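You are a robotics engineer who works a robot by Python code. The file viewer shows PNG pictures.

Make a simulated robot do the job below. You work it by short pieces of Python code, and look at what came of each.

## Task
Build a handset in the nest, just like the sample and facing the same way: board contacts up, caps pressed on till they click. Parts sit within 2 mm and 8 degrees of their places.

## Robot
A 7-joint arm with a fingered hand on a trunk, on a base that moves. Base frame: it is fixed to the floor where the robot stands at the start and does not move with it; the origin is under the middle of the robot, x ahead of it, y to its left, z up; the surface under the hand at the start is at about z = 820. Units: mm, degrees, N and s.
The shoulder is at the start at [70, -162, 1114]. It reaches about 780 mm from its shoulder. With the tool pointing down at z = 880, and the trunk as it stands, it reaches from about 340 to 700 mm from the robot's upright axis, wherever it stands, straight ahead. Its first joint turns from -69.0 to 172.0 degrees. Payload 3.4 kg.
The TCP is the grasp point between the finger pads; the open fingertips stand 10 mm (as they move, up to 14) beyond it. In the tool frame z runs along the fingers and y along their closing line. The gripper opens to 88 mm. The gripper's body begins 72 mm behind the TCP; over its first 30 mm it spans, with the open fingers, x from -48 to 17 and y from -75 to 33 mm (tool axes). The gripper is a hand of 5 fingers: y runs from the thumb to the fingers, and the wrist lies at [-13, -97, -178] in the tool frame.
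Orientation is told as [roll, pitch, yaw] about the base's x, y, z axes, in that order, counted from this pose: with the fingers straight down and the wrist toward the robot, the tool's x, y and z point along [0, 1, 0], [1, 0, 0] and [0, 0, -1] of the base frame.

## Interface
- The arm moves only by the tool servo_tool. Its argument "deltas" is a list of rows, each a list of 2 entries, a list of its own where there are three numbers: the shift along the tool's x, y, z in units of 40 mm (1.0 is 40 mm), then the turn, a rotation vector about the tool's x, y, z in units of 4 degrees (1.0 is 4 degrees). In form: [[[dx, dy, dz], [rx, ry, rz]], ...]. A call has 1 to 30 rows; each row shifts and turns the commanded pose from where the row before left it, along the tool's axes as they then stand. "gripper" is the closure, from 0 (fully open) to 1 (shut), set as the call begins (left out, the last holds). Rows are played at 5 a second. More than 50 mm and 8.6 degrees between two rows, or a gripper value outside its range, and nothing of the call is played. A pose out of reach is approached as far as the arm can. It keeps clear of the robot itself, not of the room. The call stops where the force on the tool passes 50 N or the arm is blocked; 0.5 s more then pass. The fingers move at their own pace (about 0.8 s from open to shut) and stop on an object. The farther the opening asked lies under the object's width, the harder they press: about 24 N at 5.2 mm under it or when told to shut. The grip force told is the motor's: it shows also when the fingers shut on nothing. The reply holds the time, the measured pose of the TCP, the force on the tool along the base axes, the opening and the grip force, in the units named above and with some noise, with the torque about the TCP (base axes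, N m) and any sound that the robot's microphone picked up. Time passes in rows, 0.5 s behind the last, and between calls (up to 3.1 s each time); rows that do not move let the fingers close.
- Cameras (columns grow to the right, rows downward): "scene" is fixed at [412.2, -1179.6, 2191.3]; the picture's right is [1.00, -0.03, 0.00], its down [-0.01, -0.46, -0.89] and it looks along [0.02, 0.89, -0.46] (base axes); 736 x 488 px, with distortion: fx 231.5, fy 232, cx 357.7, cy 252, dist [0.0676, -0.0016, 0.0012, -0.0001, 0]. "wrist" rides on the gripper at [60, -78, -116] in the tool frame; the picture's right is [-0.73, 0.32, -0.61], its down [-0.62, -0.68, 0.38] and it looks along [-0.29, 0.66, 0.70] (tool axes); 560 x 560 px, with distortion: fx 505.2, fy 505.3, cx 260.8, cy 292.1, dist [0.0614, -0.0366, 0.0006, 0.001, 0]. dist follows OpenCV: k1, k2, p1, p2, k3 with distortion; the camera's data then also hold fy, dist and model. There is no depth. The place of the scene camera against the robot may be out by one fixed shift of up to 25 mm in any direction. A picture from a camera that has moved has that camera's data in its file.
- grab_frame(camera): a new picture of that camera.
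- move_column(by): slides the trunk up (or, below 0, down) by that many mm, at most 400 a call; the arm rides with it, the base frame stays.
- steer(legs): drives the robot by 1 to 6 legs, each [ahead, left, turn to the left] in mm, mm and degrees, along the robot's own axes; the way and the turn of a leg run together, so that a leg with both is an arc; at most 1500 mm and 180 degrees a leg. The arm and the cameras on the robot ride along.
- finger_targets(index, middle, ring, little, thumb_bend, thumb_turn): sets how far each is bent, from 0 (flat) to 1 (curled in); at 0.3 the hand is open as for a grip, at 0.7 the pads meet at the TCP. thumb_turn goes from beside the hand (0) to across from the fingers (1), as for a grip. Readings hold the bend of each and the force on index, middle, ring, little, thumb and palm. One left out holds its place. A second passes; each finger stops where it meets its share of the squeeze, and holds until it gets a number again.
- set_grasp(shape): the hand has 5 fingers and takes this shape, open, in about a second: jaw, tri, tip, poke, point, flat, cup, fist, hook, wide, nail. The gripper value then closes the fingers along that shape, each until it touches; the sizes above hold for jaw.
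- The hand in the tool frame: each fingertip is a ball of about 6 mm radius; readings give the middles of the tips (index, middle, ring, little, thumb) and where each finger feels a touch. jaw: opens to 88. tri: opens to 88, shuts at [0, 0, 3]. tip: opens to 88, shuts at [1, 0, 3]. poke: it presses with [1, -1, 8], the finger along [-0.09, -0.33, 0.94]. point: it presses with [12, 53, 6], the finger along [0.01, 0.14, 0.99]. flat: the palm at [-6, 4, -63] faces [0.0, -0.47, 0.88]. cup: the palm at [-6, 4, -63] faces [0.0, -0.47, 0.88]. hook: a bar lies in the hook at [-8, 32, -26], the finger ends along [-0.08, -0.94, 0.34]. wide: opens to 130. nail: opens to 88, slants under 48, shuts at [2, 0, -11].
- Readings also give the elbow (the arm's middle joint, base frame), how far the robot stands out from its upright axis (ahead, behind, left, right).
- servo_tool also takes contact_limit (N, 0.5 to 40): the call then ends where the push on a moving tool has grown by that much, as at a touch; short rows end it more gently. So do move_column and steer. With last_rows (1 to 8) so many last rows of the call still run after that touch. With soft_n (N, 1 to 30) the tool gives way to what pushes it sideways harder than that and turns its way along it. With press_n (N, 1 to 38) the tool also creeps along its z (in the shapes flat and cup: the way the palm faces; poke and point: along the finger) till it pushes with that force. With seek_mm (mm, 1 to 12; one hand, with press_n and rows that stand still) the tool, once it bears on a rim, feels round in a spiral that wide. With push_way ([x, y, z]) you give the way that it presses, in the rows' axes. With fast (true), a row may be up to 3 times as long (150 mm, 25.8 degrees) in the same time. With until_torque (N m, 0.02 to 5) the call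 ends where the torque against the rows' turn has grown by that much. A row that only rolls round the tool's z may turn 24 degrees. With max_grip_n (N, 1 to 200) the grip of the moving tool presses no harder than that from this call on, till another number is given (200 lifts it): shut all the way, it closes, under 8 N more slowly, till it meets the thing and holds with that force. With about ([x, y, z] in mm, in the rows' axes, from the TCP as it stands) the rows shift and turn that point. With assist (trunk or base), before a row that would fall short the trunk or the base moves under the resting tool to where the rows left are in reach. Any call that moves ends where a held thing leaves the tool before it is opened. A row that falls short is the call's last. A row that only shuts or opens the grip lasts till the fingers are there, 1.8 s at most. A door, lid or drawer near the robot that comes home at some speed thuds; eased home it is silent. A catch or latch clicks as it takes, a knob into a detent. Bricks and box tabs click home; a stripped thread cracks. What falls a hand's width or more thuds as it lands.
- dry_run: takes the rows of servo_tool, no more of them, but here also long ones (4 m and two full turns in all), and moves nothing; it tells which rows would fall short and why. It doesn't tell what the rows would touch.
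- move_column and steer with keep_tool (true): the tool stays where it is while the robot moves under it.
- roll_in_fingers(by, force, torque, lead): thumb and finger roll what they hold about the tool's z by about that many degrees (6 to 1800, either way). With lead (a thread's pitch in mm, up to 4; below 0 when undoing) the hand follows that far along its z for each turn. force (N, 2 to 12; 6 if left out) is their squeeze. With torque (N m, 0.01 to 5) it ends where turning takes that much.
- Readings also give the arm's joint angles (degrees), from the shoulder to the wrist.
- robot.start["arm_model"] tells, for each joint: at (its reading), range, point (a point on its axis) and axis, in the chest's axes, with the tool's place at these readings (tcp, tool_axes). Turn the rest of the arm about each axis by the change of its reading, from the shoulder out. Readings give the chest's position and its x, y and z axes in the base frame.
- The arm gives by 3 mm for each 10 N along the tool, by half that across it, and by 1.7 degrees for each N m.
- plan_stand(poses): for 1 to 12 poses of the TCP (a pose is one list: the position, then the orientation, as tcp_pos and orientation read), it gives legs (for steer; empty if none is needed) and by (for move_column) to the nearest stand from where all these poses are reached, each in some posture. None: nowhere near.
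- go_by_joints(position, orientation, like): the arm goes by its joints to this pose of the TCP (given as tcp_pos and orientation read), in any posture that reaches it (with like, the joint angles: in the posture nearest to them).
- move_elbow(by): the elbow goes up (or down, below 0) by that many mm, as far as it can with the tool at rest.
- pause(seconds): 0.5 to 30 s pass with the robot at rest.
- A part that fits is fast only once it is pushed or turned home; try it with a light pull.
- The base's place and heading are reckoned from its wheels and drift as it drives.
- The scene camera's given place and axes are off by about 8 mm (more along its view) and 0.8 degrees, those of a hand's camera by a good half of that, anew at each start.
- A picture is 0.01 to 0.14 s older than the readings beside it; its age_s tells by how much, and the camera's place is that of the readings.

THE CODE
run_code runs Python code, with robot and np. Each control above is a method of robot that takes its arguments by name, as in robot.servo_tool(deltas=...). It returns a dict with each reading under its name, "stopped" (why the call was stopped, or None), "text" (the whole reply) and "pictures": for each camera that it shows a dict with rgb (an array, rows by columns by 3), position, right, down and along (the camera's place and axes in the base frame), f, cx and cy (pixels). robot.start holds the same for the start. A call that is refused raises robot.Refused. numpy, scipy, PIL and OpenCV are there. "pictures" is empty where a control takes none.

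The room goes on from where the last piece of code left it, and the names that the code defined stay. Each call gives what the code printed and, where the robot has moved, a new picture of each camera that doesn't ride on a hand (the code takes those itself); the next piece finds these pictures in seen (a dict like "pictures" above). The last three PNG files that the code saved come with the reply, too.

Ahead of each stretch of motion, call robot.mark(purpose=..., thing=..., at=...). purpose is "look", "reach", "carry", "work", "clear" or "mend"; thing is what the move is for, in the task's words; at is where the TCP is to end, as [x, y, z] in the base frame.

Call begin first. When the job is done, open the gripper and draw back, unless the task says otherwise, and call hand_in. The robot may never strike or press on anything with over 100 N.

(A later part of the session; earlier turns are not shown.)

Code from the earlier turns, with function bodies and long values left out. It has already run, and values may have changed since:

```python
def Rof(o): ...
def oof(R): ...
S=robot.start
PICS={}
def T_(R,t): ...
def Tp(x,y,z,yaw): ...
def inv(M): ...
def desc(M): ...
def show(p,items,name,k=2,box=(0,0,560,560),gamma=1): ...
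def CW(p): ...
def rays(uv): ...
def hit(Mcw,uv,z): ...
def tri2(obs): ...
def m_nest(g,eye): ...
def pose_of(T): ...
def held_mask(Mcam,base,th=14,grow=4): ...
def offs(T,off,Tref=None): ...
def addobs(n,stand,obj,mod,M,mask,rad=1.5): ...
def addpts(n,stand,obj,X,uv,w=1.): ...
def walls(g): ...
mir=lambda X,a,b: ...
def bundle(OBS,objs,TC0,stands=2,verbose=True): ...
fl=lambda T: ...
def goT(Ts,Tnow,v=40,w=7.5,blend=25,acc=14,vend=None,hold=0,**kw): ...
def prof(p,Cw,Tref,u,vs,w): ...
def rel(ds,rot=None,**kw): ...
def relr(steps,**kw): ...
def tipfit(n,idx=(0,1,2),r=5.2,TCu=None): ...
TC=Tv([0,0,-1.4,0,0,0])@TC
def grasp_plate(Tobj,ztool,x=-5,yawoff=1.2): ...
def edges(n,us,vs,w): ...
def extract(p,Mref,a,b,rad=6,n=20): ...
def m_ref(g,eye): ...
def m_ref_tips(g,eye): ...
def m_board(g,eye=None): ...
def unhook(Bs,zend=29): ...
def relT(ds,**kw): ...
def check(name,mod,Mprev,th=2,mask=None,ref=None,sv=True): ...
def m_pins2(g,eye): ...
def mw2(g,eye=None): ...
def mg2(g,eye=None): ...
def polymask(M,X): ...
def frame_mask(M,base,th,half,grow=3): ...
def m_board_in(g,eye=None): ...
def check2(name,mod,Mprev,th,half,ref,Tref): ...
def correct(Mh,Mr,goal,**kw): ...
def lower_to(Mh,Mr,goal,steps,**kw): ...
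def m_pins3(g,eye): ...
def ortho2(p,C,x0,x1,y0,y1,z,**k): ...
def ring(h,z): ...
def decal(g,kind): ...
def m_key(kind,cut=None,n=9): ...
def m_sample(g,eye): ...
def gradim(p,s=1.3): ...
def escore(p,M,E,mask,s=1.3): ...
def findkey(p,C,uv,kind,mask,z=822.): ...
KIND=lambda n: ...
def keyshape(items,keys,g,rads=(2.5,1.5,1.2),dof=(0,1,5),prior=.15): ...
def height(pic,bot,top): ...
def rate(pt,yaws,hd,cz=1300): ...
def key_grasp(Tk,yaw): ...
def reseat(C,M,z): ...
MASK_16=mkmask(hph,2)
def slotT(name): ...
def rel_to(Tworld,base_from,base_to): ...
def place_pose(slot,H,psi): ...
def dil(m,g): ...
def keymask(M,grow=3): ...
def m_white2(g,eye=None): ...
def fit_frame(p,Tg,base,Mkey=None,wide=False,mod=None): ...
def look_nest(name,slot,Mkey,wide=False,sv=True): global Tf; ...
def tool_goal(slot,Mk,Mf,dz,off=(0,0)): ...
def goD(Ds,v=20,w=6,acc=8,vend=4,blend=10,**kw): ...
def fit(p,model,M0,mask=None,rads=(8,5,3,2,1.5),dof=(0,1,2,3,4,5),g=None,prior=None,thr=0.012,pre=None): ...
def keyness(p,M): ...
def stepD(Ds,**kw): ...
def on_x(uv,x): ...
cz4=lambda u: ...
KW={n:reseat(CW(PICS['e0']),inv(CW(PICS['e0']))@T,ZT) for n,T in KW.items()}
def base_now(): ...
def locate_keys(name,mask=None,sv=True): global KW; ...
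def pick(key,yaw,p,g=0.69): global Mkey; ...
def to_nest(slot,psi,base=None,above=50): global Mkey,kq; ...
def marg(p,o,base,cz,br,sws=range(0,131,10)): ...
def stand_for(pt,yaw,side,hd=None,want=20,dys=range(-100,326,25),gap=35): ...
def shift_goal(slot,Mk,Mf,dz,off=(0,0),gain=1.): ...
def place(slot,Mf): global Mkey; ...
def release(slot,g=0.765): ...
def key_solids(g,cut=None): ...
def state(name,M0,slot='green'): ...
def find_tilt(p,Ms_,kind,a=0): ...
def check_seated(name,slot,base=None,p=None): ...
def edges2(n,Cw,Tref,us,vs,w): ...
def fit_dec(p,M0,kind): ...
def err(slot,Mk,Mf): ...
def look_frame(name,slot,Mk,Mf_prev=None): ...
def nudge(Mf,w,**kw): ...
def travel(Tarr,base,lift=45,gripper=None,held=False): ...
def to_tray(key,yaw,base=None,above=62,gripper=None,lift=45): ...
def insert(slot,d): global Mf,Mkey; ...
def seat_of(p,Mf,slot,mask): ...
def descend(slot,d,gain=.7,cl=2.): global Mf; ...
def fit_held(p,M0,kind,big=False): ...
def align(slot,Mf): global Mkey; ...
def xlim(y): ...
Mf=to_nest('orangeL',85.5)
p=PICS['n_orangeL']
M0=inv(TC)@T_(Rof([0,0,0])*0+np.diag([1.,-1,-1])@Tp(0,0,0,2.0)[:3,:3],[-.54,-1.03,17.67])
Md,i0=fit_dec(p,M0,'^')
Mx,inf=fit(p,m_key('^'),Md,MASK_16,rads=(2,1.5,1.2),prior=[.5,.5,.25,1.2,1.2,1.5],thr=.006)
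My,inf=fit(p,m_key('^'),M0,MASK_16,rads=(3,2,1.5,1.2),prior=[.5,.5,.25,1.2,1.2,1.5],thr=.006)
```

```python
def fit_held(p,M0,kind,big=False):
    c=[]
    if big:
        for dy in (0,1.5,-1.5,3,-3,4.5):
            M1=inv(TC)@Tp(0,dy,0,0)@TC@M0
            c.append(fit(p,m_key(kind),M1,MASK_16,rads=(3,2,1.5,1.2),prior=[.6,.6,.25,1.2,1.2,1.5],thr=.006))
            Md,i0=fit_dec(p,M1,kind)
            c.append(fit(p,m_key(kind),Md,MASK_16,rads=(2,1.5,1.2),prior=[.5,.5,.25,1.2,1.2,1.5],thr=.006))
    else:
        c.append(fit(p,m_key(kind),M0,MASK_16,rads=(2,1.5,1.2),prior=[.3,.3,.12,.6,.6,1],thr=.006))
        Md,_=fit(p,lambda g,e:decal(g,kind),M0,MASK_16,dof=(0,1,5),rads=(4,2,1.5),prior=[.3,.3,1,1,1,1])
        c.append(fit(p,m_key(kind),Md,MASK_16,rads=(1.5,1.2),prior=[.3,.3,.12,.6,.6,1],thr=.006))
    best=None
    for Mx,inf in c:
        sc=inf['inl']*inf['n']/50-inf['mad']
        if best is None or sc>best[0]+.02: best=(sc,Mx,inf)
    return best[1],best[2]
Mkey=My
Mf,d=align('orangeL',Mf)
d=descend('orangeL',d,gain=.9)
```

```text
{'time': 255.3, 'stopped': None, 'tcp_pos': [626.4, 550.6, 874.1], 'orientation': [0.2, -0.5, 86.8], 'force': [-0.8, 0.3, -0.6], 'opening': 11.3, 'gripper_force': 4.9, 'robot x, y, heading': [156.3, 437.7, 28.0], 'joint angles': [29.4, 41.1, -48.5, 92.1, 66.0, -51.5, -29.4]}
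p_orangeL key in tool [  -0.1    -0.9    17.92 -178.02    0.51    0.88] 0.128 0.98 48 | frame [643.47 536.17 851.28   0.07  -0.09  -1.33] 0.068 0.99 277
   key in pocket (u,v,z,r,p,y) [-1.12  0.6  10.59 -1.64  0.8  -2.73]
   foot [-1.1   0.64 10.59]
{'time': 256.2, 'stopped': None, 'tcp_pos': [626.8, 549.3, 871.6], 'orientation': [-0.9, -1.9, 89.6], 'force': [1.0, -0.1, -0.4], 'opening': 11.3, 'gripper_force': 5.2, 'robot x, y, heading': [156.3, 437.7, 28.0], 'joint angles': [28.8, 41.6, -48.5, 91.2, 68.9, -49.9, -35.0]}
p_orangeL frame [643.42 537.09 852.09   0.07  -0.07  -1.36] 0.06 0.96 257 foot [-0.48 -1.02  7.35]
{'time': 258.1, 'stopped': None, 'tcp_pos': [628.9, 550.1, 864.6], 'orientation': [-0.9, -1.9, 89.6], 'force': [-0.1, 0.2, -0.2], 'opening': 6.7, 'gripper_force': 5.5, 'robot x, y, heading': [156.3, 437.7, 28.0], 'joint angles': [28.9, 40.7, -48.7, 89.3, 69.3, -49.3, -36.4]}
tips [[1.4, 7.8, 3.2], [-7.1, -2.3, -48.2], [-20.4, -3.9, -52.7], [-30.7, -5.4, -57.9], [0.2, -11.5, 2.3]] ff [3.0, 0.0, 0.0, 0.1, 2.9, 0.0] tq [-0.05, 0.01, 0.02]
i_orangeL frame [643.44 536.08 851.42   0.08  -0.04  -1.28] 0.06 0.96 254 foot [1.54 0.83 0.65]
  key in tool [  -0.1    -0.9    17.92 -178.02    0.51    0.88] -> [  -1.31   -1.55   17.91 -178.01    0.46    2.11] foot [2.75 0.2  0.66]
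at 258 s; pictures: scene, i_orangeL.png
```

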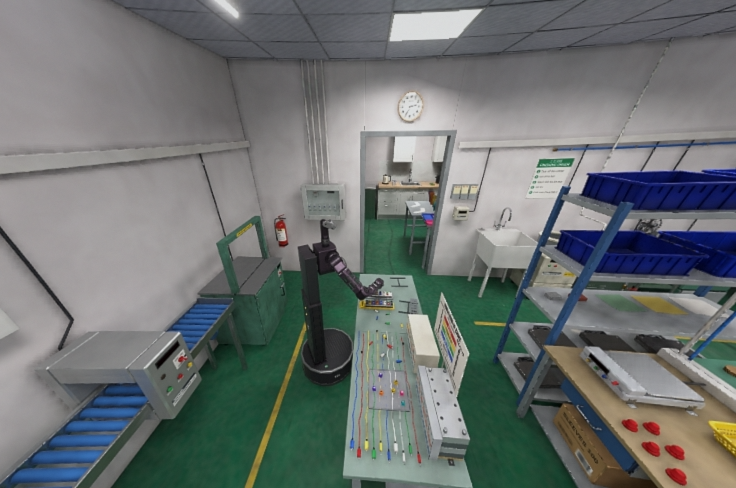

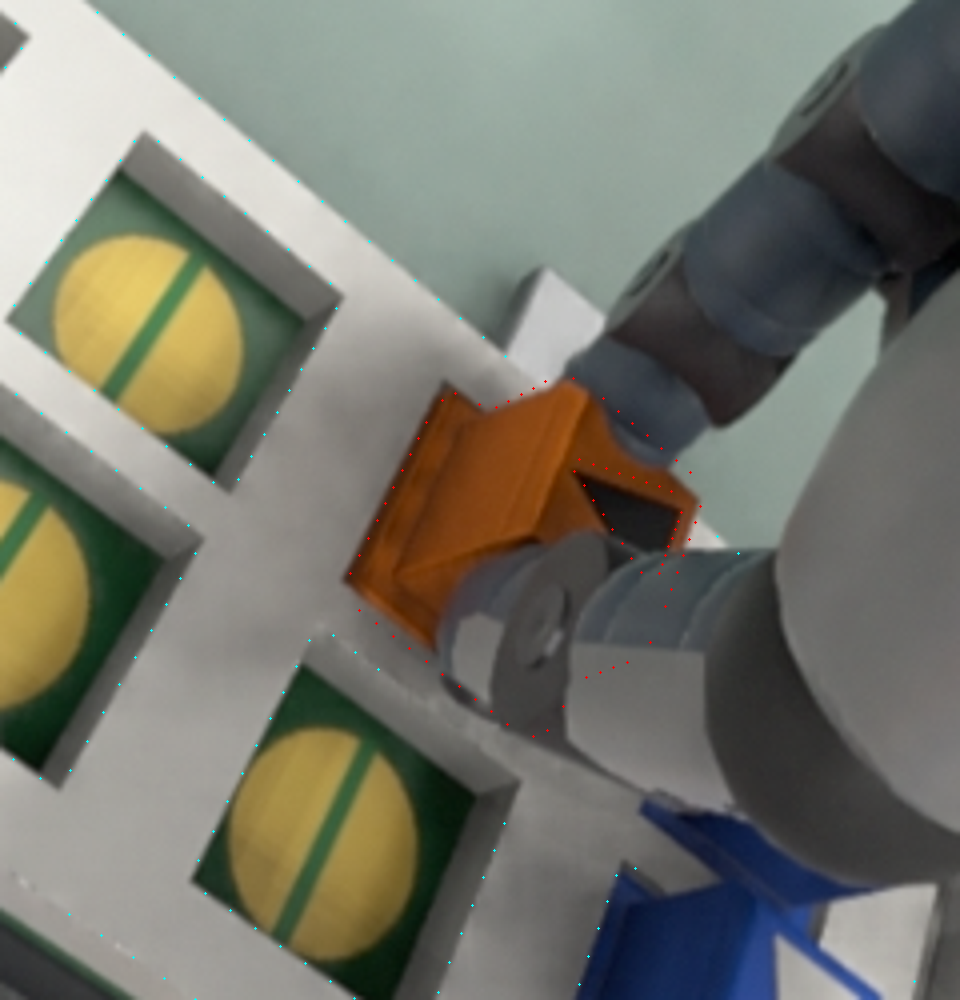

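```python
release('orangeL')
```

```text
{'time': 260.0, 'stopped': None, 'tcp_pos': [628.9, 549.0, 863.3], 'orientation': [-0.9, -1.8, 89.6], 'force': [0.8, -0.5, -0.1], 'opening': 22.1, 'gripper_force': 0.1, 'robot x, y, heading': [156.3, 437.7, 28.0], 'joint angles': [28.8, 40.8, -48.7, 89.2, 69.3, -49.2, -36.5]}
tips [[-0.8, 17.3, 3.0], [-6.9, -2.8, -40.1], [-21.1, -5.3, -45.8], [-31.4, -7.0, -52.2], [0.1, -18.3, 1.9]] ff [0.0, 0.0, 0.1, 0.0, 0.0, 0.1] tq [-0.02, 0.0, 0.01]
orangeL SEATED [ 0.18  0.08  0.41  0.04  0.08 -0.7 ] 0.078 1.0 40 frame [644.13 536.2  851.6    0.07  -0.06  -1.34] 0.063
at 260 s; pictures: scene, r_orangeL.png
```

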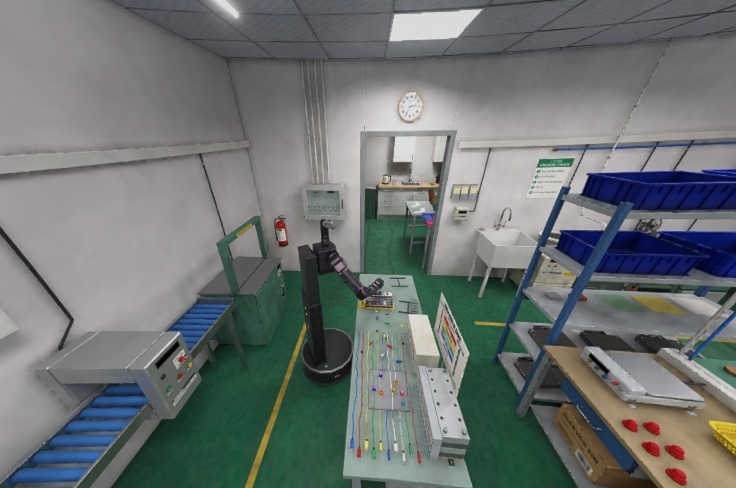

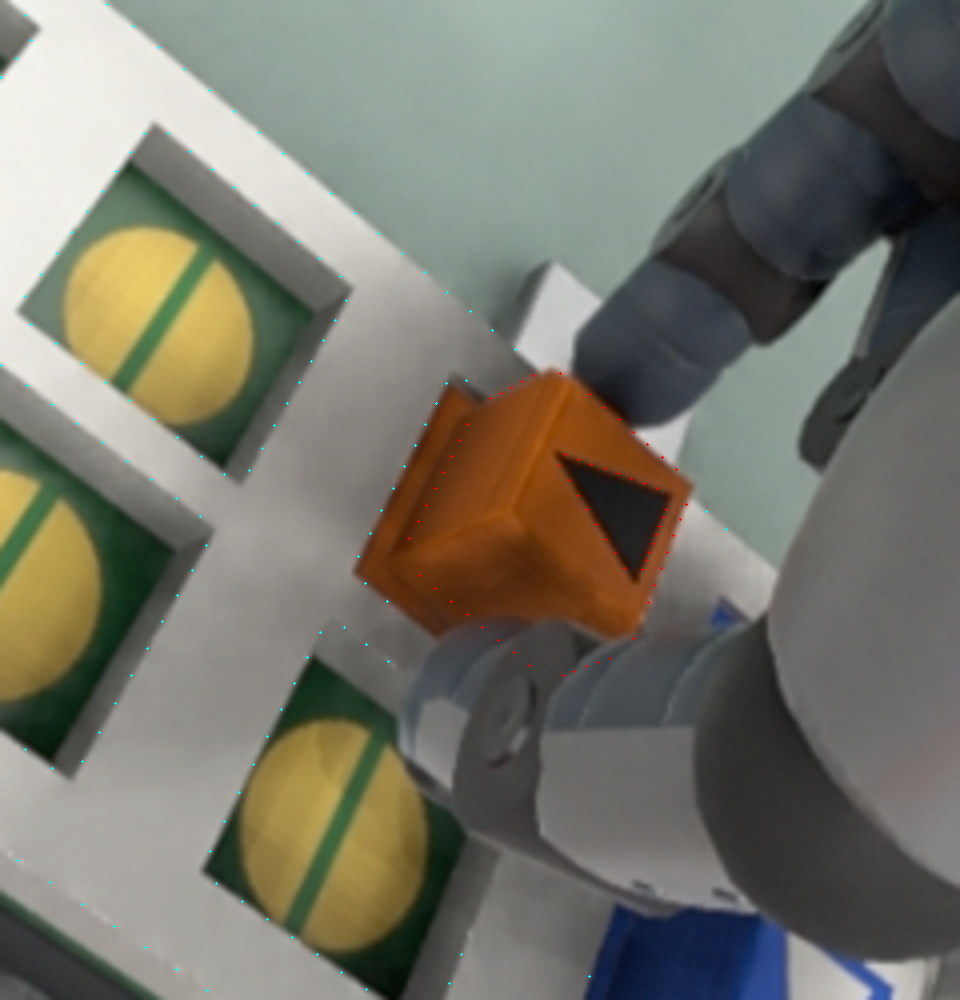

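```python
for key,yaw in [('orange2',-27),('purple1',61),('purple2',95),('yellow1',25),('yellow2',142),('yellow2',52)]:
    Tg=key_grasp(KW[key],yaw); y=oof(Tg[:3,:3])[2]
    print(key,Tg[:3,3].round(),round(y,1),[(hd,)+tuple(np.round(np.r_[b[:2],m])) for hd in (28,10,45,60) for b,m in [stand_for(Tg[:3,3],y,+1,hd=hd)]])
for slot,psi in [('orangeR',-1.3),('purpleL',88.7),('purpleR',-1.3),('yellowL',-1.3),('yellowR',-1.3),('yellowR',-91.3),('yellowR',88.7)]:
    pt=slotT(slot)[:3,3]+[0,0,18]
    print(slot,psi,pt.round(),[(hd,)+tuple(np.round(np.r_[b[:2],m])) for hd in (28,10,-20,45) for b,m in [stand_for(pt,psi,-1,hd=hd)]])
```

```text
orange2 [ 614. -348.  841.] -27.4 [(28, np.float64(115.0), np.float64(-23.0), np.float64(35.0)), (10, np.float64(115.0), np.float64(-23.0), np.float64(29.0)), (45, np.float64(101.0), np.float64(-198.0), np.float64(16.0)), (60, np.float64(93.0), np.float64(-298.0), np.float64(13.0))]
purple1 [ 617. -242.  841.] 61.5 [(28, np.float64(106.0), np.float64(-142.0), np.float64(24.0)), (10, np.float64(124.0), np.float64(83.0), np.float64(34.0)), (45, np.float64(94.0), np.float64(-292.0), np.float64(22.0)), (60, np.float64(124.0), np.float64(83.0), np.float64(10.0))]
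purple2 [ 575. -325.  841.] 95.4 [(28, np.float64(107.0), np.float64(-125.0), np.float64(25.0)), (10, np.float64(113.0), np.float64(-50.0), np.float64(22.0)), (45, np.float64(89.0), np.float64(-350.0), np.float64(22.0)), (60, np.float64(111.0), np.float64(-75.0), np.float64(9.0))]
yellow1 [ 706. -284.  841.] 24.6 [(28, np.float64(108.0), np.float64(-109.0), np.float64(20.0)), (10, np.float64(120.0), np.float64(41.0), np.float64(25.0)), (45, np.float64(96.0), np.float64(-259.0), np.float64(25.0)), (60, np.float64(92.0), np.float64(-309.0), np.float64(20.0))]
yellow2 [ 686. -330.  841.] 142.5 [(28, np.float64(117.0), np.float64(-5.0), np.float64(-99.0)), (10, np.float64(117.0), np.float64(-5.0), np.float64(-99.0)), (45, np.float64(117.0), np.float64(-5.0), np.float64(-99.0)), (60, np.float64(117.0), np.float64(-5.0), np.float64(-99.0))]
yellow2 [ 686. -331.  841.] 52.5 [(28, np.float64(115.0), np.float64(-31.0), np.float64(24.0)), (10, np.float64(113.0), np.float64(-56.0), np.float64(22.0)), (45, np.float64(91.0), np.float64(-331.0), np.float64(20.0)), (60, np.float64(111.0), np.float64(-81.0), np.float64(8.0))]
orangeR -1.3 [627. 524. 864.] [(28, np.float64(150.0), np.float64(774.0), np.float64(21.0)), (10, np.float64(148.0), np.float64(674.0), np.float64(22.0)), (-20, np.float64(145.0), np.float64(549.0), np.float64(20.0)), (45, np.float64(147.0), np.float64(624.0), np.float64(14.0))]
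purpleL 88.7 [596. 550. 864.] [(28, np.float64(143.0), np.float64(450.0), np.float64(24.0)), (10, np.float64(143.0), np.float64(450.0), np.float64(25.0)), (-20, np.float64(145.0), np.float64(550.0), np.float64(23.0)), (45, np.float64(143.0), np.float64(450.0), np.float64(26.0))]
purpleR -1.3 [595. 525. 864.] [(28, np.float64(150.0), np.float64(750.0), np.float64(17.0)), (10, np.float64(149.0), np.float64(725.0), np.float64(20.0)), (-20, np.float64(146.0), np.float64(600.0), np.float64(21.0)), (45, np.float64(146.0), np.float64(600.0), np.float64(7.0))]
yellowL -1.3 [564. 550. 864.] [(28, np.float64(150.0), np.float64(750.0), np.float64(10.0)), (10, np.float64(153.0), np.float64(875.0), np.float64(26.0)), (-20, np.float64(149.0), np.float64(700.0), np.float64(21.0)), (45, np.float64(147.0), np.float64(650.0), np.float64(3.0))]
yellowR -1.3 [563. 525. 864.] [(28, np.float64(149.0), np.float64(725.0), np.float64(10.0)), (10, np.float64(152.0), np.float64(850.0), np.float64(26.0)), (-20, np.float64(148.0), np.float64(675.0), np.float64(21.0)), (45, np.float64(147.0), np.float64(625.0), np.float64(3.0))]
yellowR -91.3 [563. 525. 864.] [(28, np.float64(144.0), np.float64(525.0), np.float64(4.0)), (10, np.float64(146.0), np.float64(600.0), np.float64(-2.0)), (-20, np.float64(147.0), np.float64(650.0), np.float64(4.0)), (45, np.float64(143.0), np.float64(450.0), np.float64(5.0))]
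yellowR 88.7 [563. 525. 864.] [(28, np.float64(142.0), np.float64(425.0), np.float64(24.0)), (10, np.float64(142.0), np.float64(425.0), np.float64(24.0)), (-20, np.float64(143.0), np.float64(475.0), np.float64(20.0)), (45, np.float64(142.0), np.float64(425.0), np.float64(24.0))]
at 260 s; pictures: none, as the robot has not moved
```

```python
for key,yaw in [('yellow1',-65),('yellow2',-37)]:
    Tg=key_grasp(KW[key],yaw); y=oof(Tg[:3,:3])[2]
    print(key,Tg[:3,3].round(),round(y,1),[(hd,)+tuple(int(q) for q in np.r_[b[:2],m]) for hd in (28,10) for b,m in [stand_for(Tg[:3,3],y,+1,hd=hd)]])
p=to_tray('orange2',-27)
```

```text
yellow1 [ 705. -284.  841.] -65.4 [(28, 120, 40, 18), (10, 120, 40, 18)]
yellow2 [ 685. -331.  841.] -37.5 [(28, 116, -6, 33), (10, 116, -6, 28)]
stand [115. -23.  28.] 35
{'time': 265.3, 'stopped': None, 'tcp_pos': [656.4, 114.6, 903.0], 'orientation': [-0.1, 0.0, -27.5], 'force': [0.3, 0.0, -0.3], 'opening': 22.1, 'gripper_force': 0.1, 'robot x, y, heading': [156.3, 437.7, 28.0], 'joint angles': [-44.3, 56.8, 24.4, 106.0, 23.6, -57.9, 71.4]}
{'time': 268.5, 'stopped': None, 'tcp_pos': [617.2, -357.1, 903.2], 'orientation': [0.0, 0.2, -27.1], 'force': [0.2, -0.2, 0.9], 'opening': 22.1, 'gripper_force': 0.1, 'robot x, y, heading': [114.8, -31.1, 28.5], 'joint angles': [-44.2, 56.7, 24.4, 105.9, 23.7, -57.7, 71.3]}
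t_orange2 seen ['yellow2', 'purple2', 'orange2'] drift [ 5.3 -2.5] 0.45 0.231 0.95
at 269 s; pictures: scene, t_orange2.png
```

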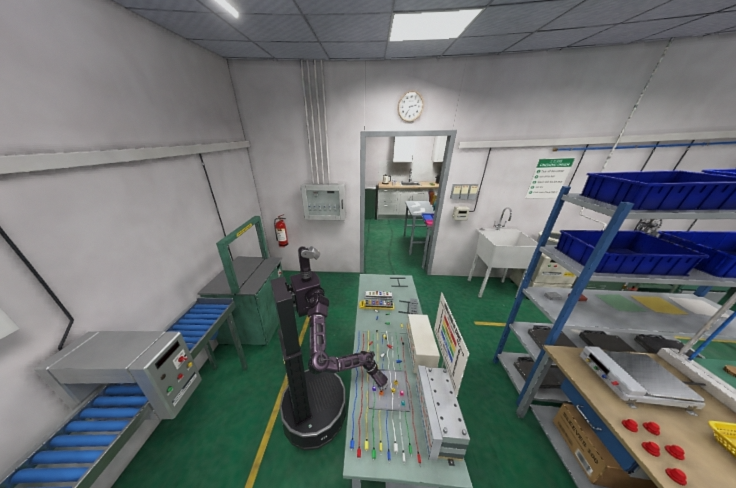

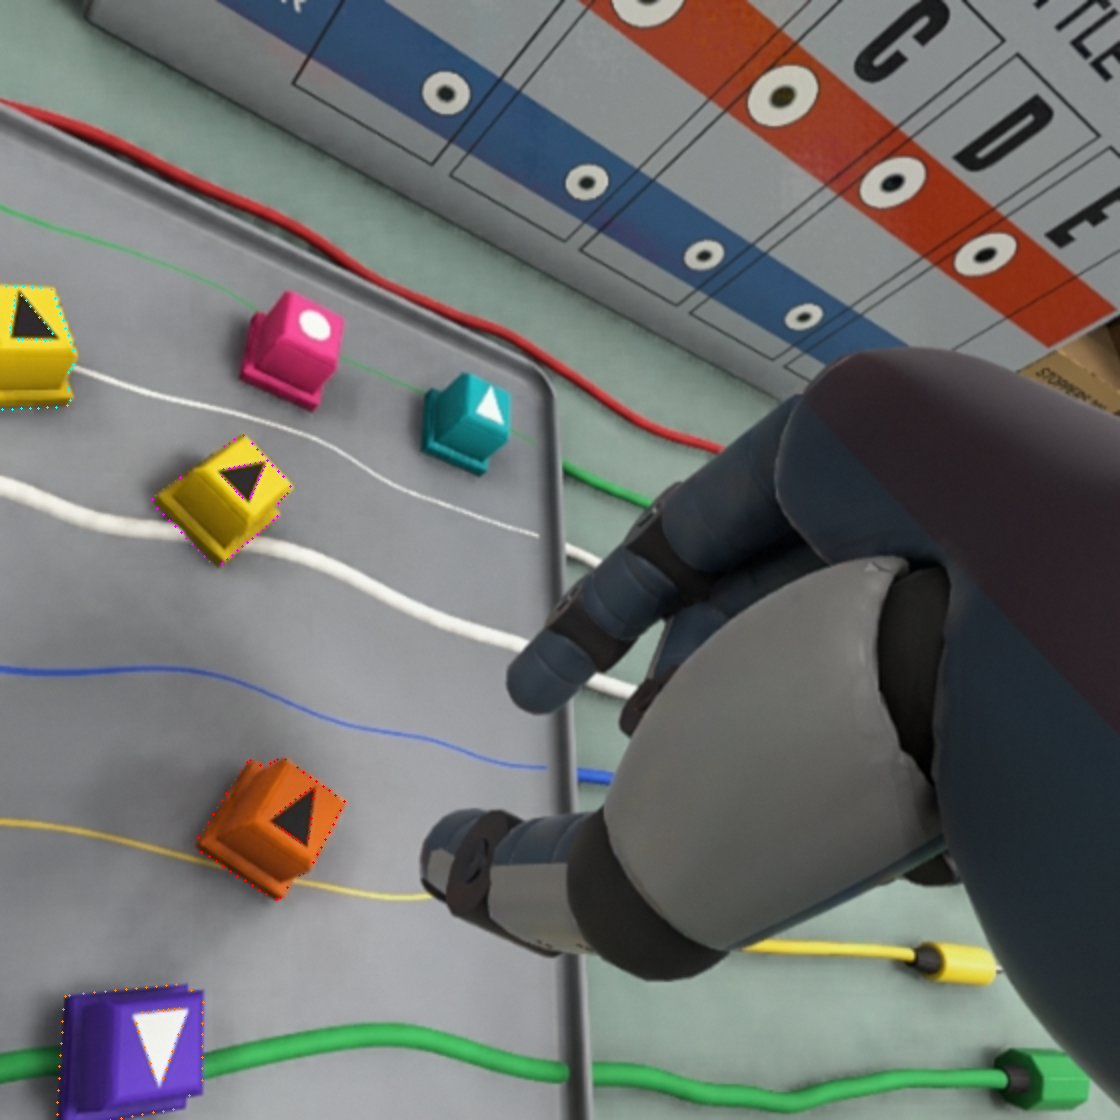

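```python
pick('orange2',-27,p)
```

```text
orange2 [ 620.1  -349.97  822.7     0.      0.    -26.98] 0.171 0.96 72
{'time': 270.0, 'stopped': None, 'tcp_pos': [619.0, -349.3, 839.6], 'orientation': [0.0, 0.2, -27.0], 'force': [-0.1, -0.4, 0.0], 'opening': 27.7, 'gripper_force': 0.1, 'robot x, y, heading': [114.8, -31.2, 28.5], 'joint angles': [-32.3, 51.9, 11.3, 95.2, 16.4, -51.8, 71.3]}
  off [-0.67 -0.16 -0.8 ] 0.192 0.97
{'time': 271.6, 'stopped': None, 'tcp_pos': [619.0, -349.3, 839.3], 'orientation': [0.0, 0.2, -27.1], 'force': [-0.3, -0.3, 0.2], 'opening': 11.7, 'gripper_force': 4.8, 'robot x, y, heading': [114.8, -31.2, 28.5], 'joint angles': [-32.2, 51.8, 11.3, 95.1, 16.4, -51.8, 71.3]}
tips [[0.5, 10.5, 4.8], [-5.9, -2.8, -44.5], [-19.7, -5.2, -49.5], [-29.7, -6.7, -55.0], [-0.2, -14.5, 1.2]] ff [4.8, 0.0, 0.0, 0.0, 4.6, 0.0] tq [0.0, -0.01, 0.04]
  held [   0.21   -1.24   17.5  -179.96    0.68   88.87] 0.094 1.0 47 [[0.6, 5.7, 3.5], None, None, None, [-0.1, -10.7, 2.7]]
at 272 s; pictures: scene, h_orange2.png
```

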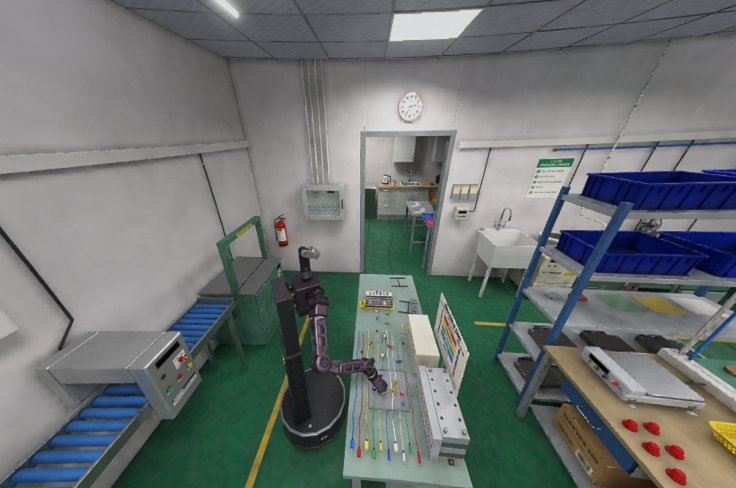

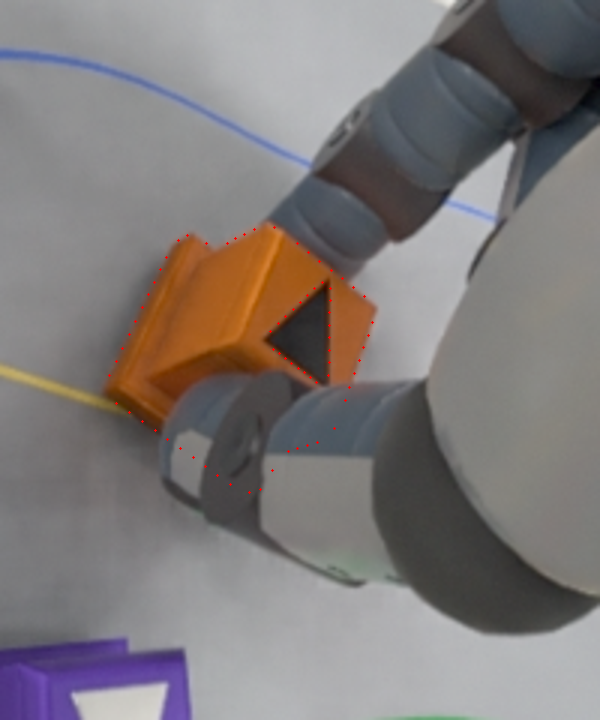

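```python
Mf=to_nest('orangeR',-1.3,base=[150,740,28])
```

```text
{'time': 273.6, 'stopped': None, 'tcp_pos': [598.6, -243.0, 914.7], 'orientation': [0.1, 0.1, -1.9], 'force': [-0.2, 0.1, -0.3], 'opening': 11.7, 'gripper_force': 5.1, 'robot x, y, heading': [114.8, -31.2, 28.5], 'joint angles': [-42.5, 61.5, 14.5, 119.6, 21.1, -54.9, 65.2]}
{'time': 278.2, 'stopped': None, 'tcp_pos': [619.3, 557.0, 915.1], 'orientation': [-0.1, -0.4, -1.4], 'force': [0.4, 0.6, -0.1], 'opening': 11.7, 'gripper_force': 4.7, 'robot x, y, heading': [133.6, 759.0, 28.7], 'joint angles': [-42.4, 61.1, 14.4, 120.0, 20.1, -55.3, 65.4]}
tips [[0.5, 10.5, 4.8], [-7.1, -3.2, -48.0], [-20.6, -5.2, -54.2], [-31.1, -5.5, -57.1], [-0.2, -14.5, 1.2]] ff [4.5, 0.1, 0.0, 0.0, 4.5, 0.0] tq [0.01, -0.03, 0.03]
n_orangeR key in tool [   0.3    -1.36   17.41 -179.85    0.31   89.16] 0.087 1.0 48 | frame [638.78 541.11 851.49   0.    -0.08  -0.78] 0.05 1.0 241
   key in pocket (u,v,z,r,p,y) [-4.97 28.36 52.38  0.03 -0.63  0.26]
at 278 s; pictures: scene, n_orangeR.png
```

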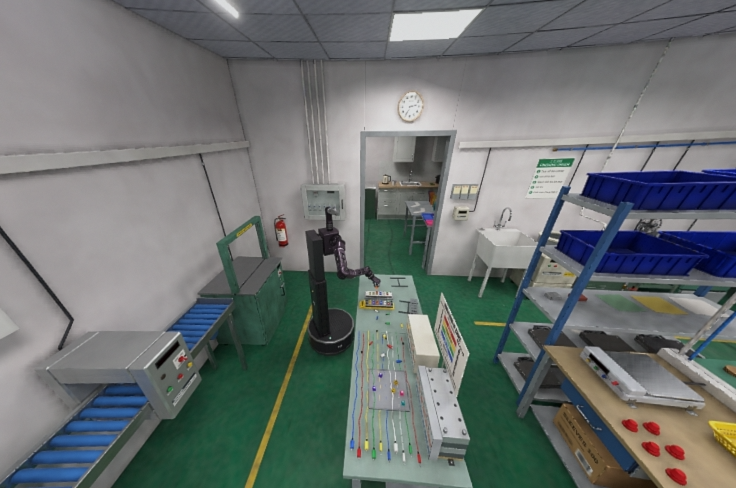

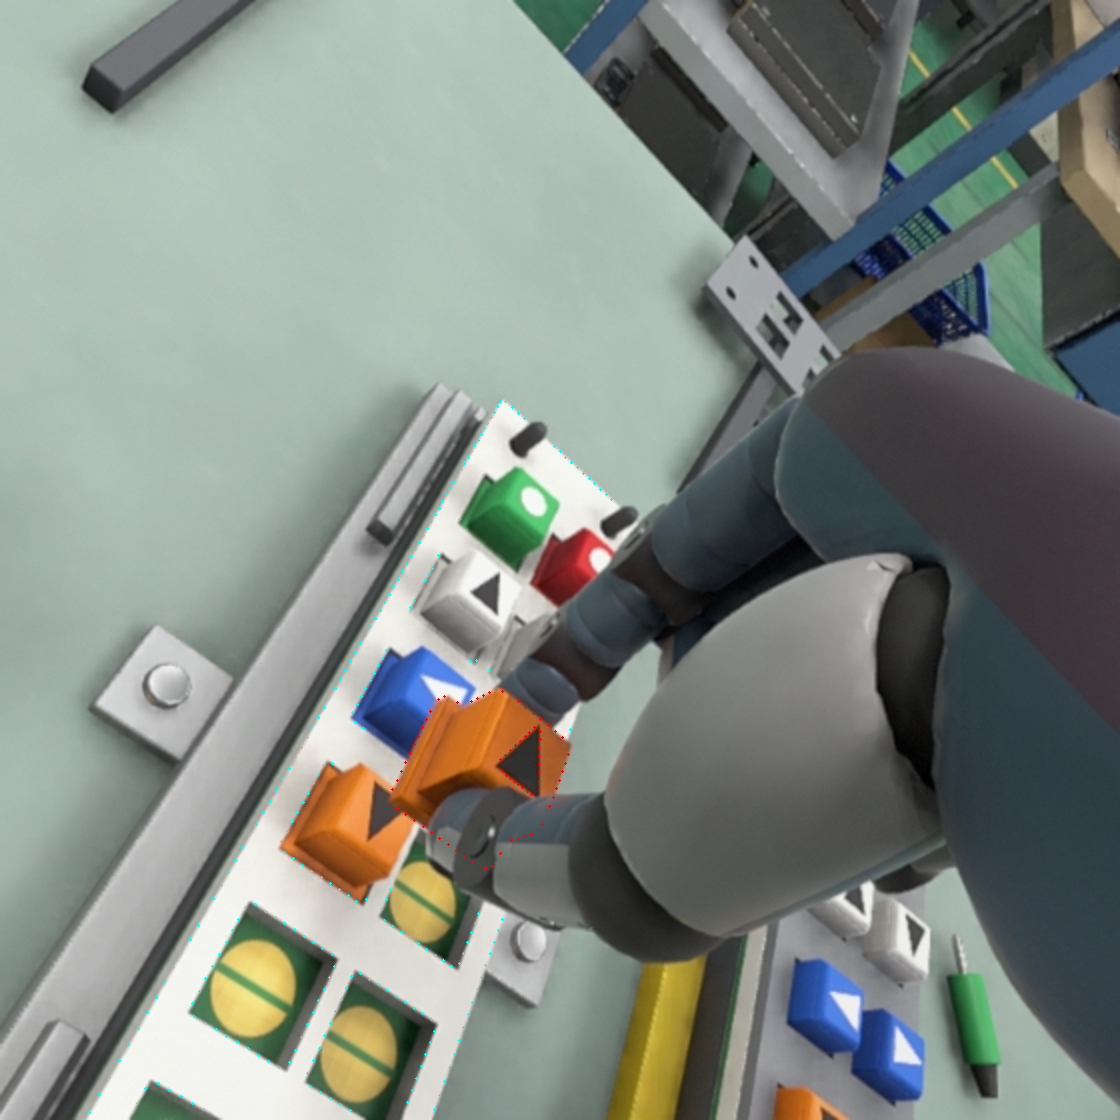

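```python
slot='orangeR'; Mk0=Mkey.copy()
goD([tool_goal(slot,Mkey,Mf,28),tool_goal(slot,Mkey,Mf,10.5)])
Mk1,Mf,e=look_nest('p_'+slot,slot,Mkey,sv=False); p=PICS['p_'+slot]
print(err(slot,Mk0,Mf).round(2),err(slot,Mk1,Mf).round(2))
show(p,[(Mk0,m_key('^')),(Mk1,m_key('^'))],'dbg',k=7,box=(175,320,305,450),gamma=.7)
```

```text
{'time': 279.7, 'stopped': None, 'tcp_pos': [625.3, 527.2, 873.1], 'orientation': [-0.2, 0.1, -1.4], 'force': [0.4, -0.1, -0.6], 'opening': 11.6, 'gripper_force': 5.2, 'robot x, y, heading': [133.6, 759.0, 28.7], 'joint angles': [-40.5, 58.7, 10.4, 109.6, 19.3, -45.7, 62.0]}
p_orangeR key in tool [   0.32   -1.39   17.39 -179.84    0.21   89.19] 0.08 1.0 48 | frame [639.39 540.1  851.98  -0.05  -0.06  -0.79] 0.071 1.0 297
   key in pocket (u,v,z,r,p,y) [-0.4  -0.39  9.9   0.1   0.02  0.24]
[-0.37 -0.41  9.89] [-0.4  -0.39  9.9 ]
at 280 s; pictures: scene, dbg.png
```

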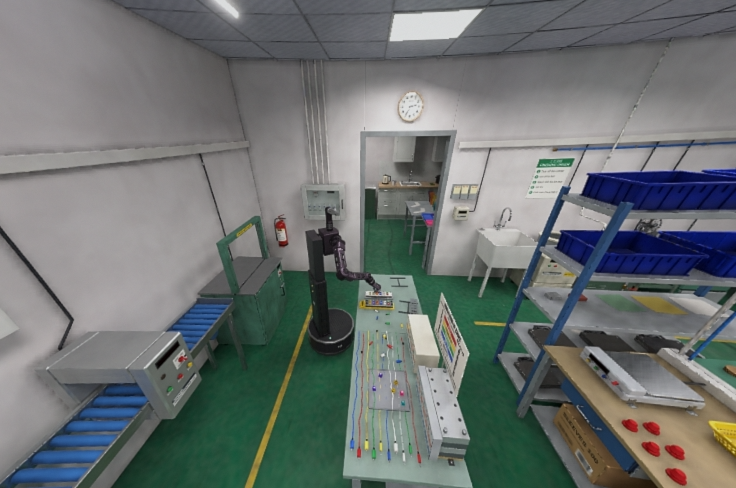

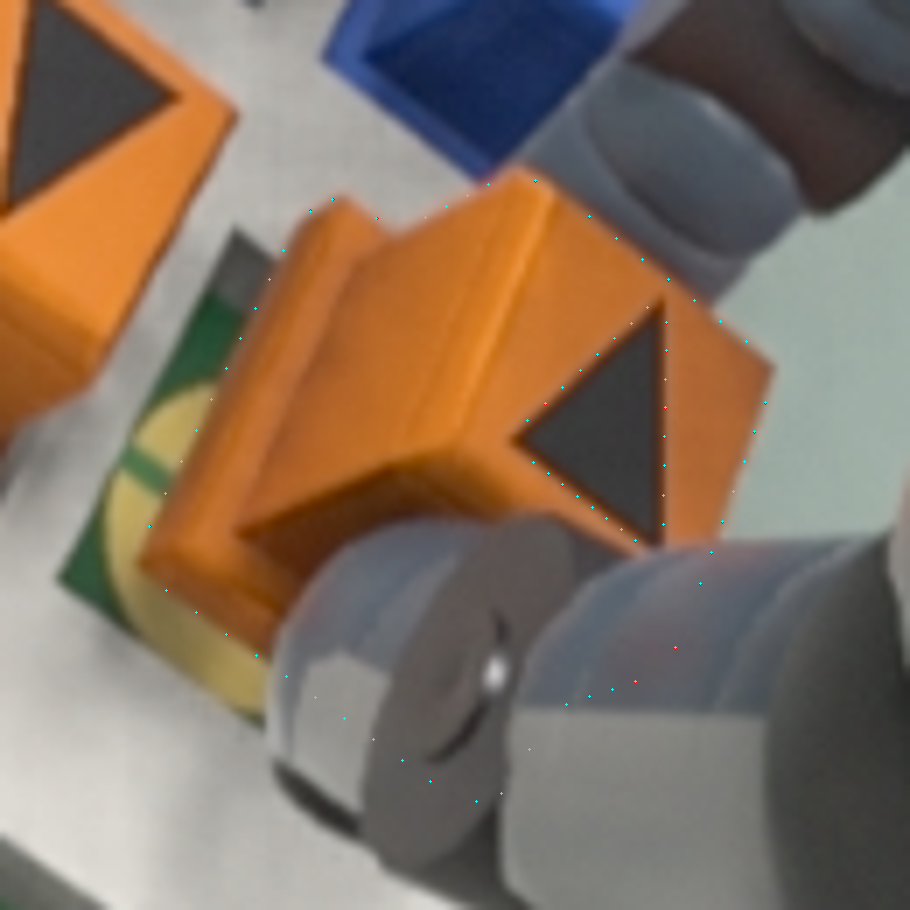

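```python
Mkey=Mk1; d=descend('orangeR',err(slot,Mkey,Mf),gain=.7)
if d[2]<1.6 and not S['stopped']: release('orangeR')
```

```text
{'time': 281.9, 'stopped': None, 'tcp_pos': [625.4, 528.5, 864.8], 'orientation': [-0.2, 0.1, -1.4], 'force': [0.0, 0.3, -0.2], 'opening': 8.2, 'gripper_force': 5.1, 'robot x, y, heading': [133.6, 759.0, 28.7], 'joint angles': [-38.5, 57.8, 8.4, 107.9, 18.5, -44.9, 61.5]}
tips [[0.9, 5.8, 3.3], [-7.1, -3.2, -48.0], [-20.9, -4.1, -53.4], [-31.1, -5.5, -57.1], [-0.5, -12.2, 1.6]] ff [3.4, 0.0, 0.0, 0.0, 3.3, 0.1] tq [0.01, 0.02, 0.0]
i_orangeR frame [638.39 541.34 851.73  -0.09  -0.06  -0.8 ] 0.072 1.0 278 foot [ 1.21 -0.3   1.25]
  key in tool [   0.32   -1.39   17.39 -179.84    0.21   89.19] -> [   0.14   -2.31   17.39 -179.85    0.21   88.49] foot [ 0.29 -0.47  1.25]
{'time': 283.7, 'stopped': None, 'tcp_pos': [624.7, 528.8, 864.8], 'orientation': [-0.2, 0.1, -1.4], 'force': [0.4, -0.3, 0.6], 'opening': 20.3, 'gripper_force': 0.1, 'robot x, y, heading': [133.6, 759.0, 28.7], 'joint angles': [-38.6, 57.7, 8.5, 108.2, 18.4, -45.2, 61.6]}
tips [[-0.7, 15.5, 3.3], [-6.8, -3.2, -40.0], [-21.5, -5.8, -47.0], [-30.6, -7.0, -52.6], [0.0, -16.9, 2.8]] ff [0.3, 0.0, 0.0, 0.1, 0.0, 0.0] tq [-0.01, 0.01, 0.0]
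orangeR SEATED [ 0.22  0.09  0.25  0.35 -1.79  0.08] 0.126 0.97 35 frame [639.56 541.55 851.6   -0.05  -0.09  -0.78] 0.069
at 284 s; pictures: scene, i_orangeR.png, r_orangeR.png
```

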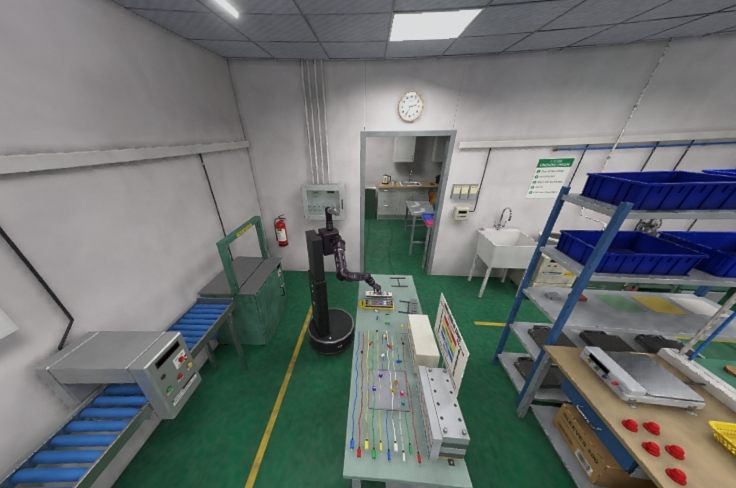

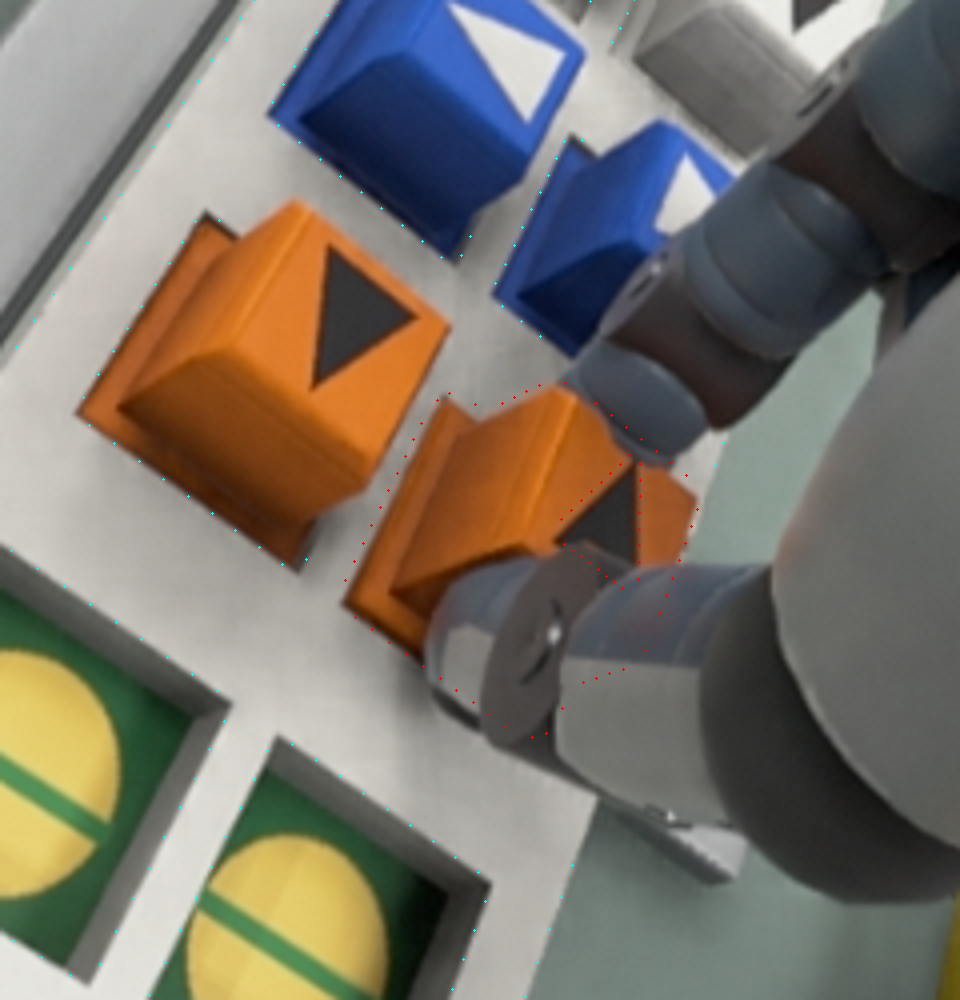

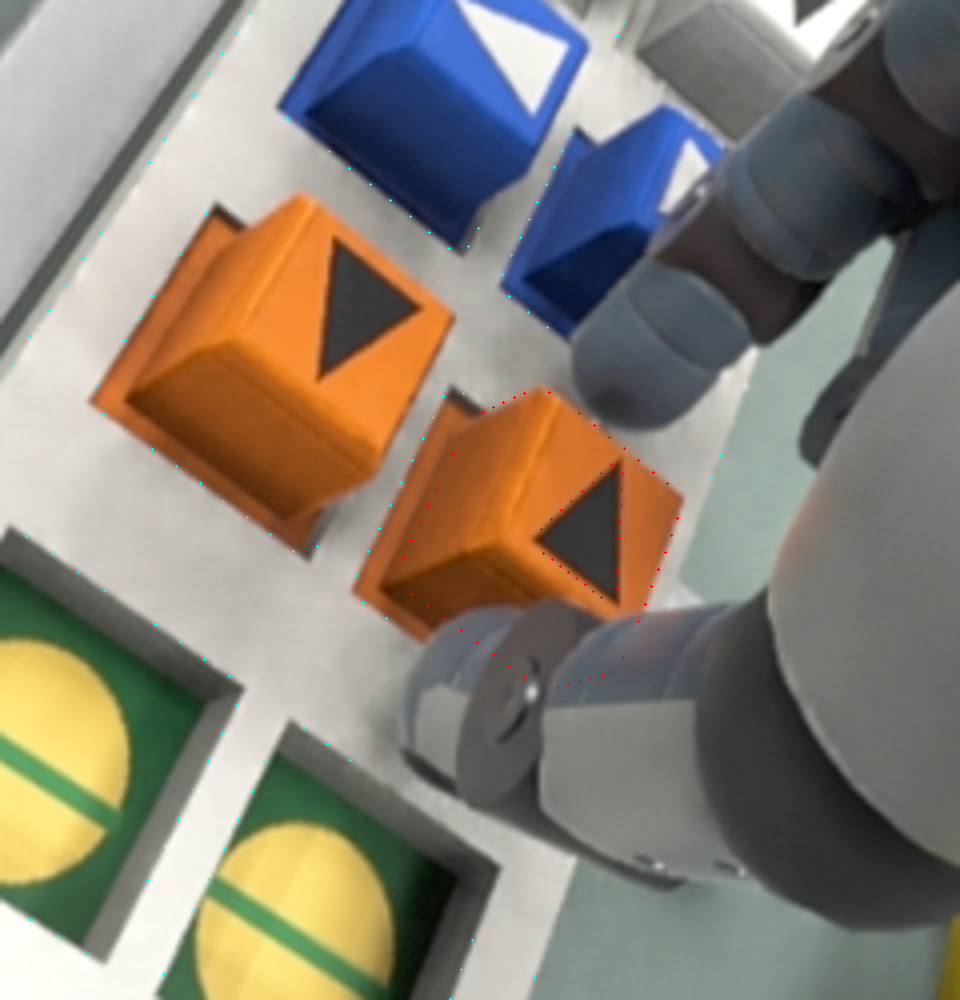

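```python
p=to_tray('purple1',62,base=[112,-60,28])
```

```text
{'time': 287.3, 'stopped': None, 'tcp_pos': [645.2, 580.2, 901.4], 'orientation': [-0.1, -0.1, 62.3], 'force': [0.1, 0.5, 0.0], 'opening': 20.3, 'gripper_force': 0.0, 'robot x, y, heading': [133.6, 759.0, 28.7], 'joint angles': [-25.7, 67.2, 4.5, 93.7, 95.4, -40.9, -48.8]}
{'time': 291.8, 'stopped': None, 'tcp_pos': [617.0, -274.8, 900.1], 'orientation': [0.0, -0.2, 60.0], 'force': [0.0, -0.1, -1.0], 'opening': 20.3, 'gripper_force': 0.0, 'robot x, y, heading': [115.2, -73.5, 26.6], 'joint angles': [-25.8, 67.3, 4.6, 93.9, 95.2, -40.8, -48.5]}
t_purple1 seen ['purple1'] drift [5.4 0.2] 0.09 0.082 1.0
at 292 s; pictures: scene, t_purple1.png
```

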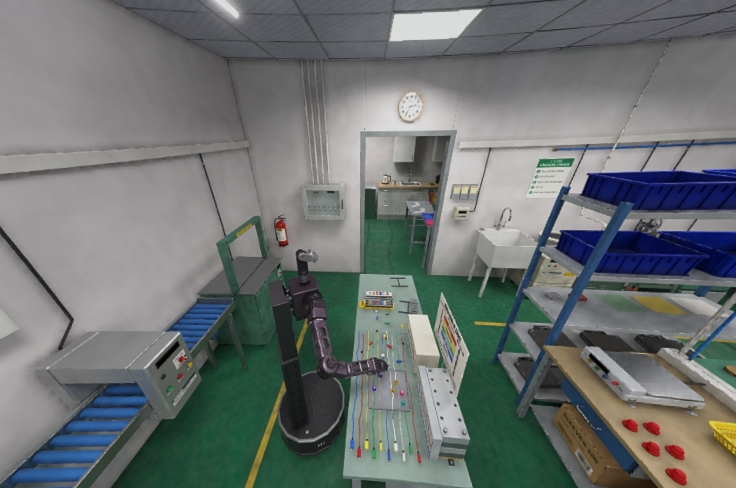

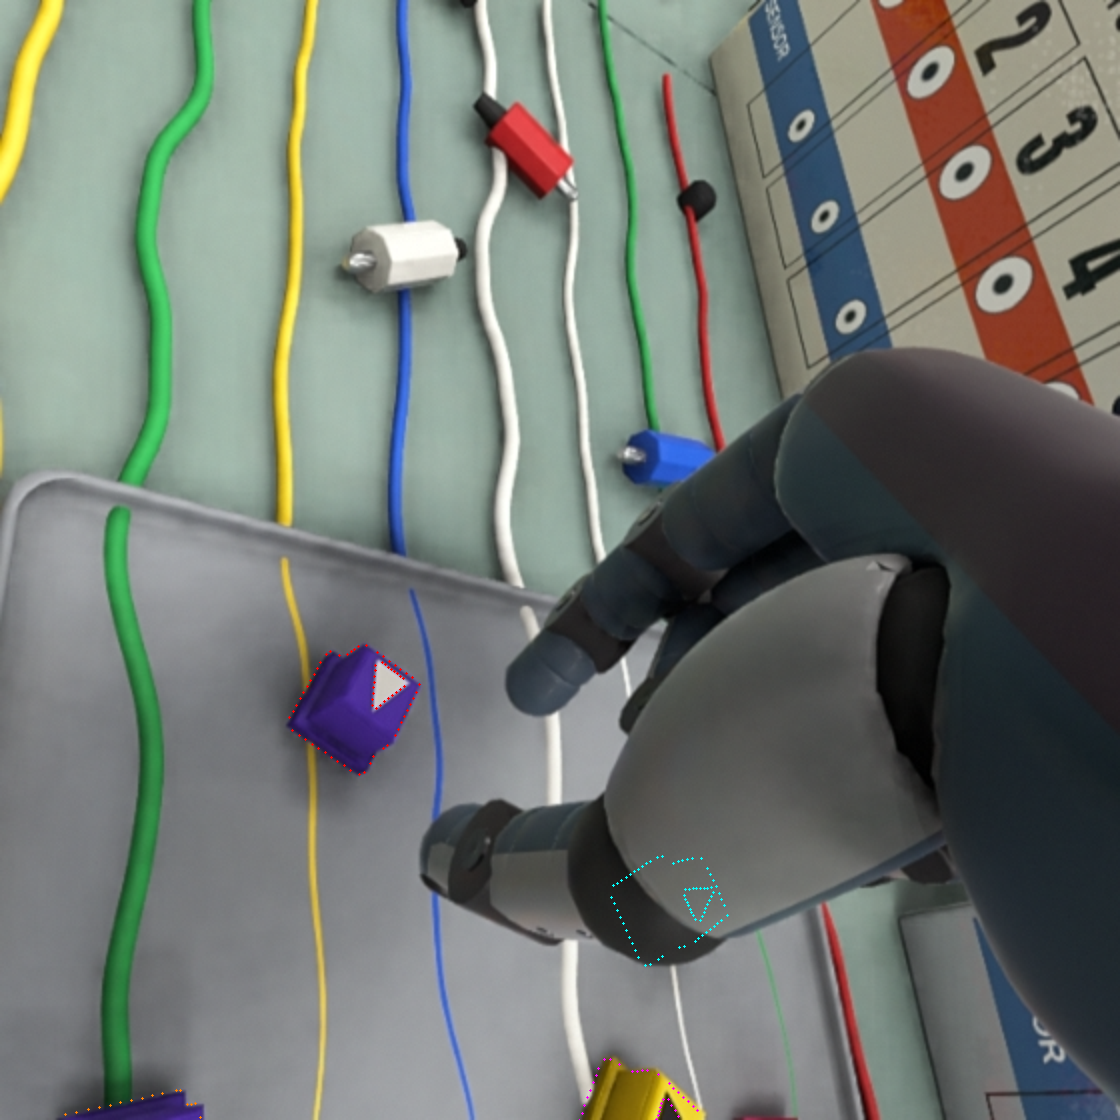

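```python
pick('purple1',62,p)
```

```text
purple1 [ 626.73 -244.26  822.7     0.      0.   -118.03] 0.082 1.0 74
{'time': 294.1, 'stopped': None, 'tcp_pos': [626.5, -244.5, 841.6], 'orientation': [-0.1, 0.2, 62.1], 'force': [-0.2, -0.1, 0.9], 'opening': 25.7, 'gripper_force': 0.1, 'robot x, y, heading': [115.3, -73.0, 26.6], 'joint angles': [-8.8, 57.4, -9.4, 83.2, 89.3, -43.0, -54.4]}
  off [-1.49 -0.05  1.05] 0.134 0.98
{'time': 295.3, 'stopped': None, 'tcp_pos': [626.4, -244.5, 841.4], 'orientation': [-0.1, 0.2, 62.1], 'force': [0.5, 0.0, 0.4], 'opening': 12.8, 'gripper_force': 4.5, 'robot x, y, heading': [115.3, -73.0, 26.6], 'joint angles': [-8.8, 57.4, -9.4, 83.1, 89.3, -43.0, -54.4]}
tips [[0.0, 12.5, 2.7], [-6.8, -3.3, -42.4], [-21.5, -6.3, -49.4], [-30.0, -7.0, -53.2], [0.2, -11.7, 2.1]] ff [4.8, 0.0, 0.0, 0.0, 4.8, 0.0] tq [0.01, 0.0, -0.03]
  held [ -0.89   1.69  19.23 179.37   1.53 -89.65] 0.125 1.0 43 [[-0.4, 10.0, 2.8], None, None, None, [0.1, -5.5, 3.5]]
at 295 s; pictures: scene, h_purple1.png
```

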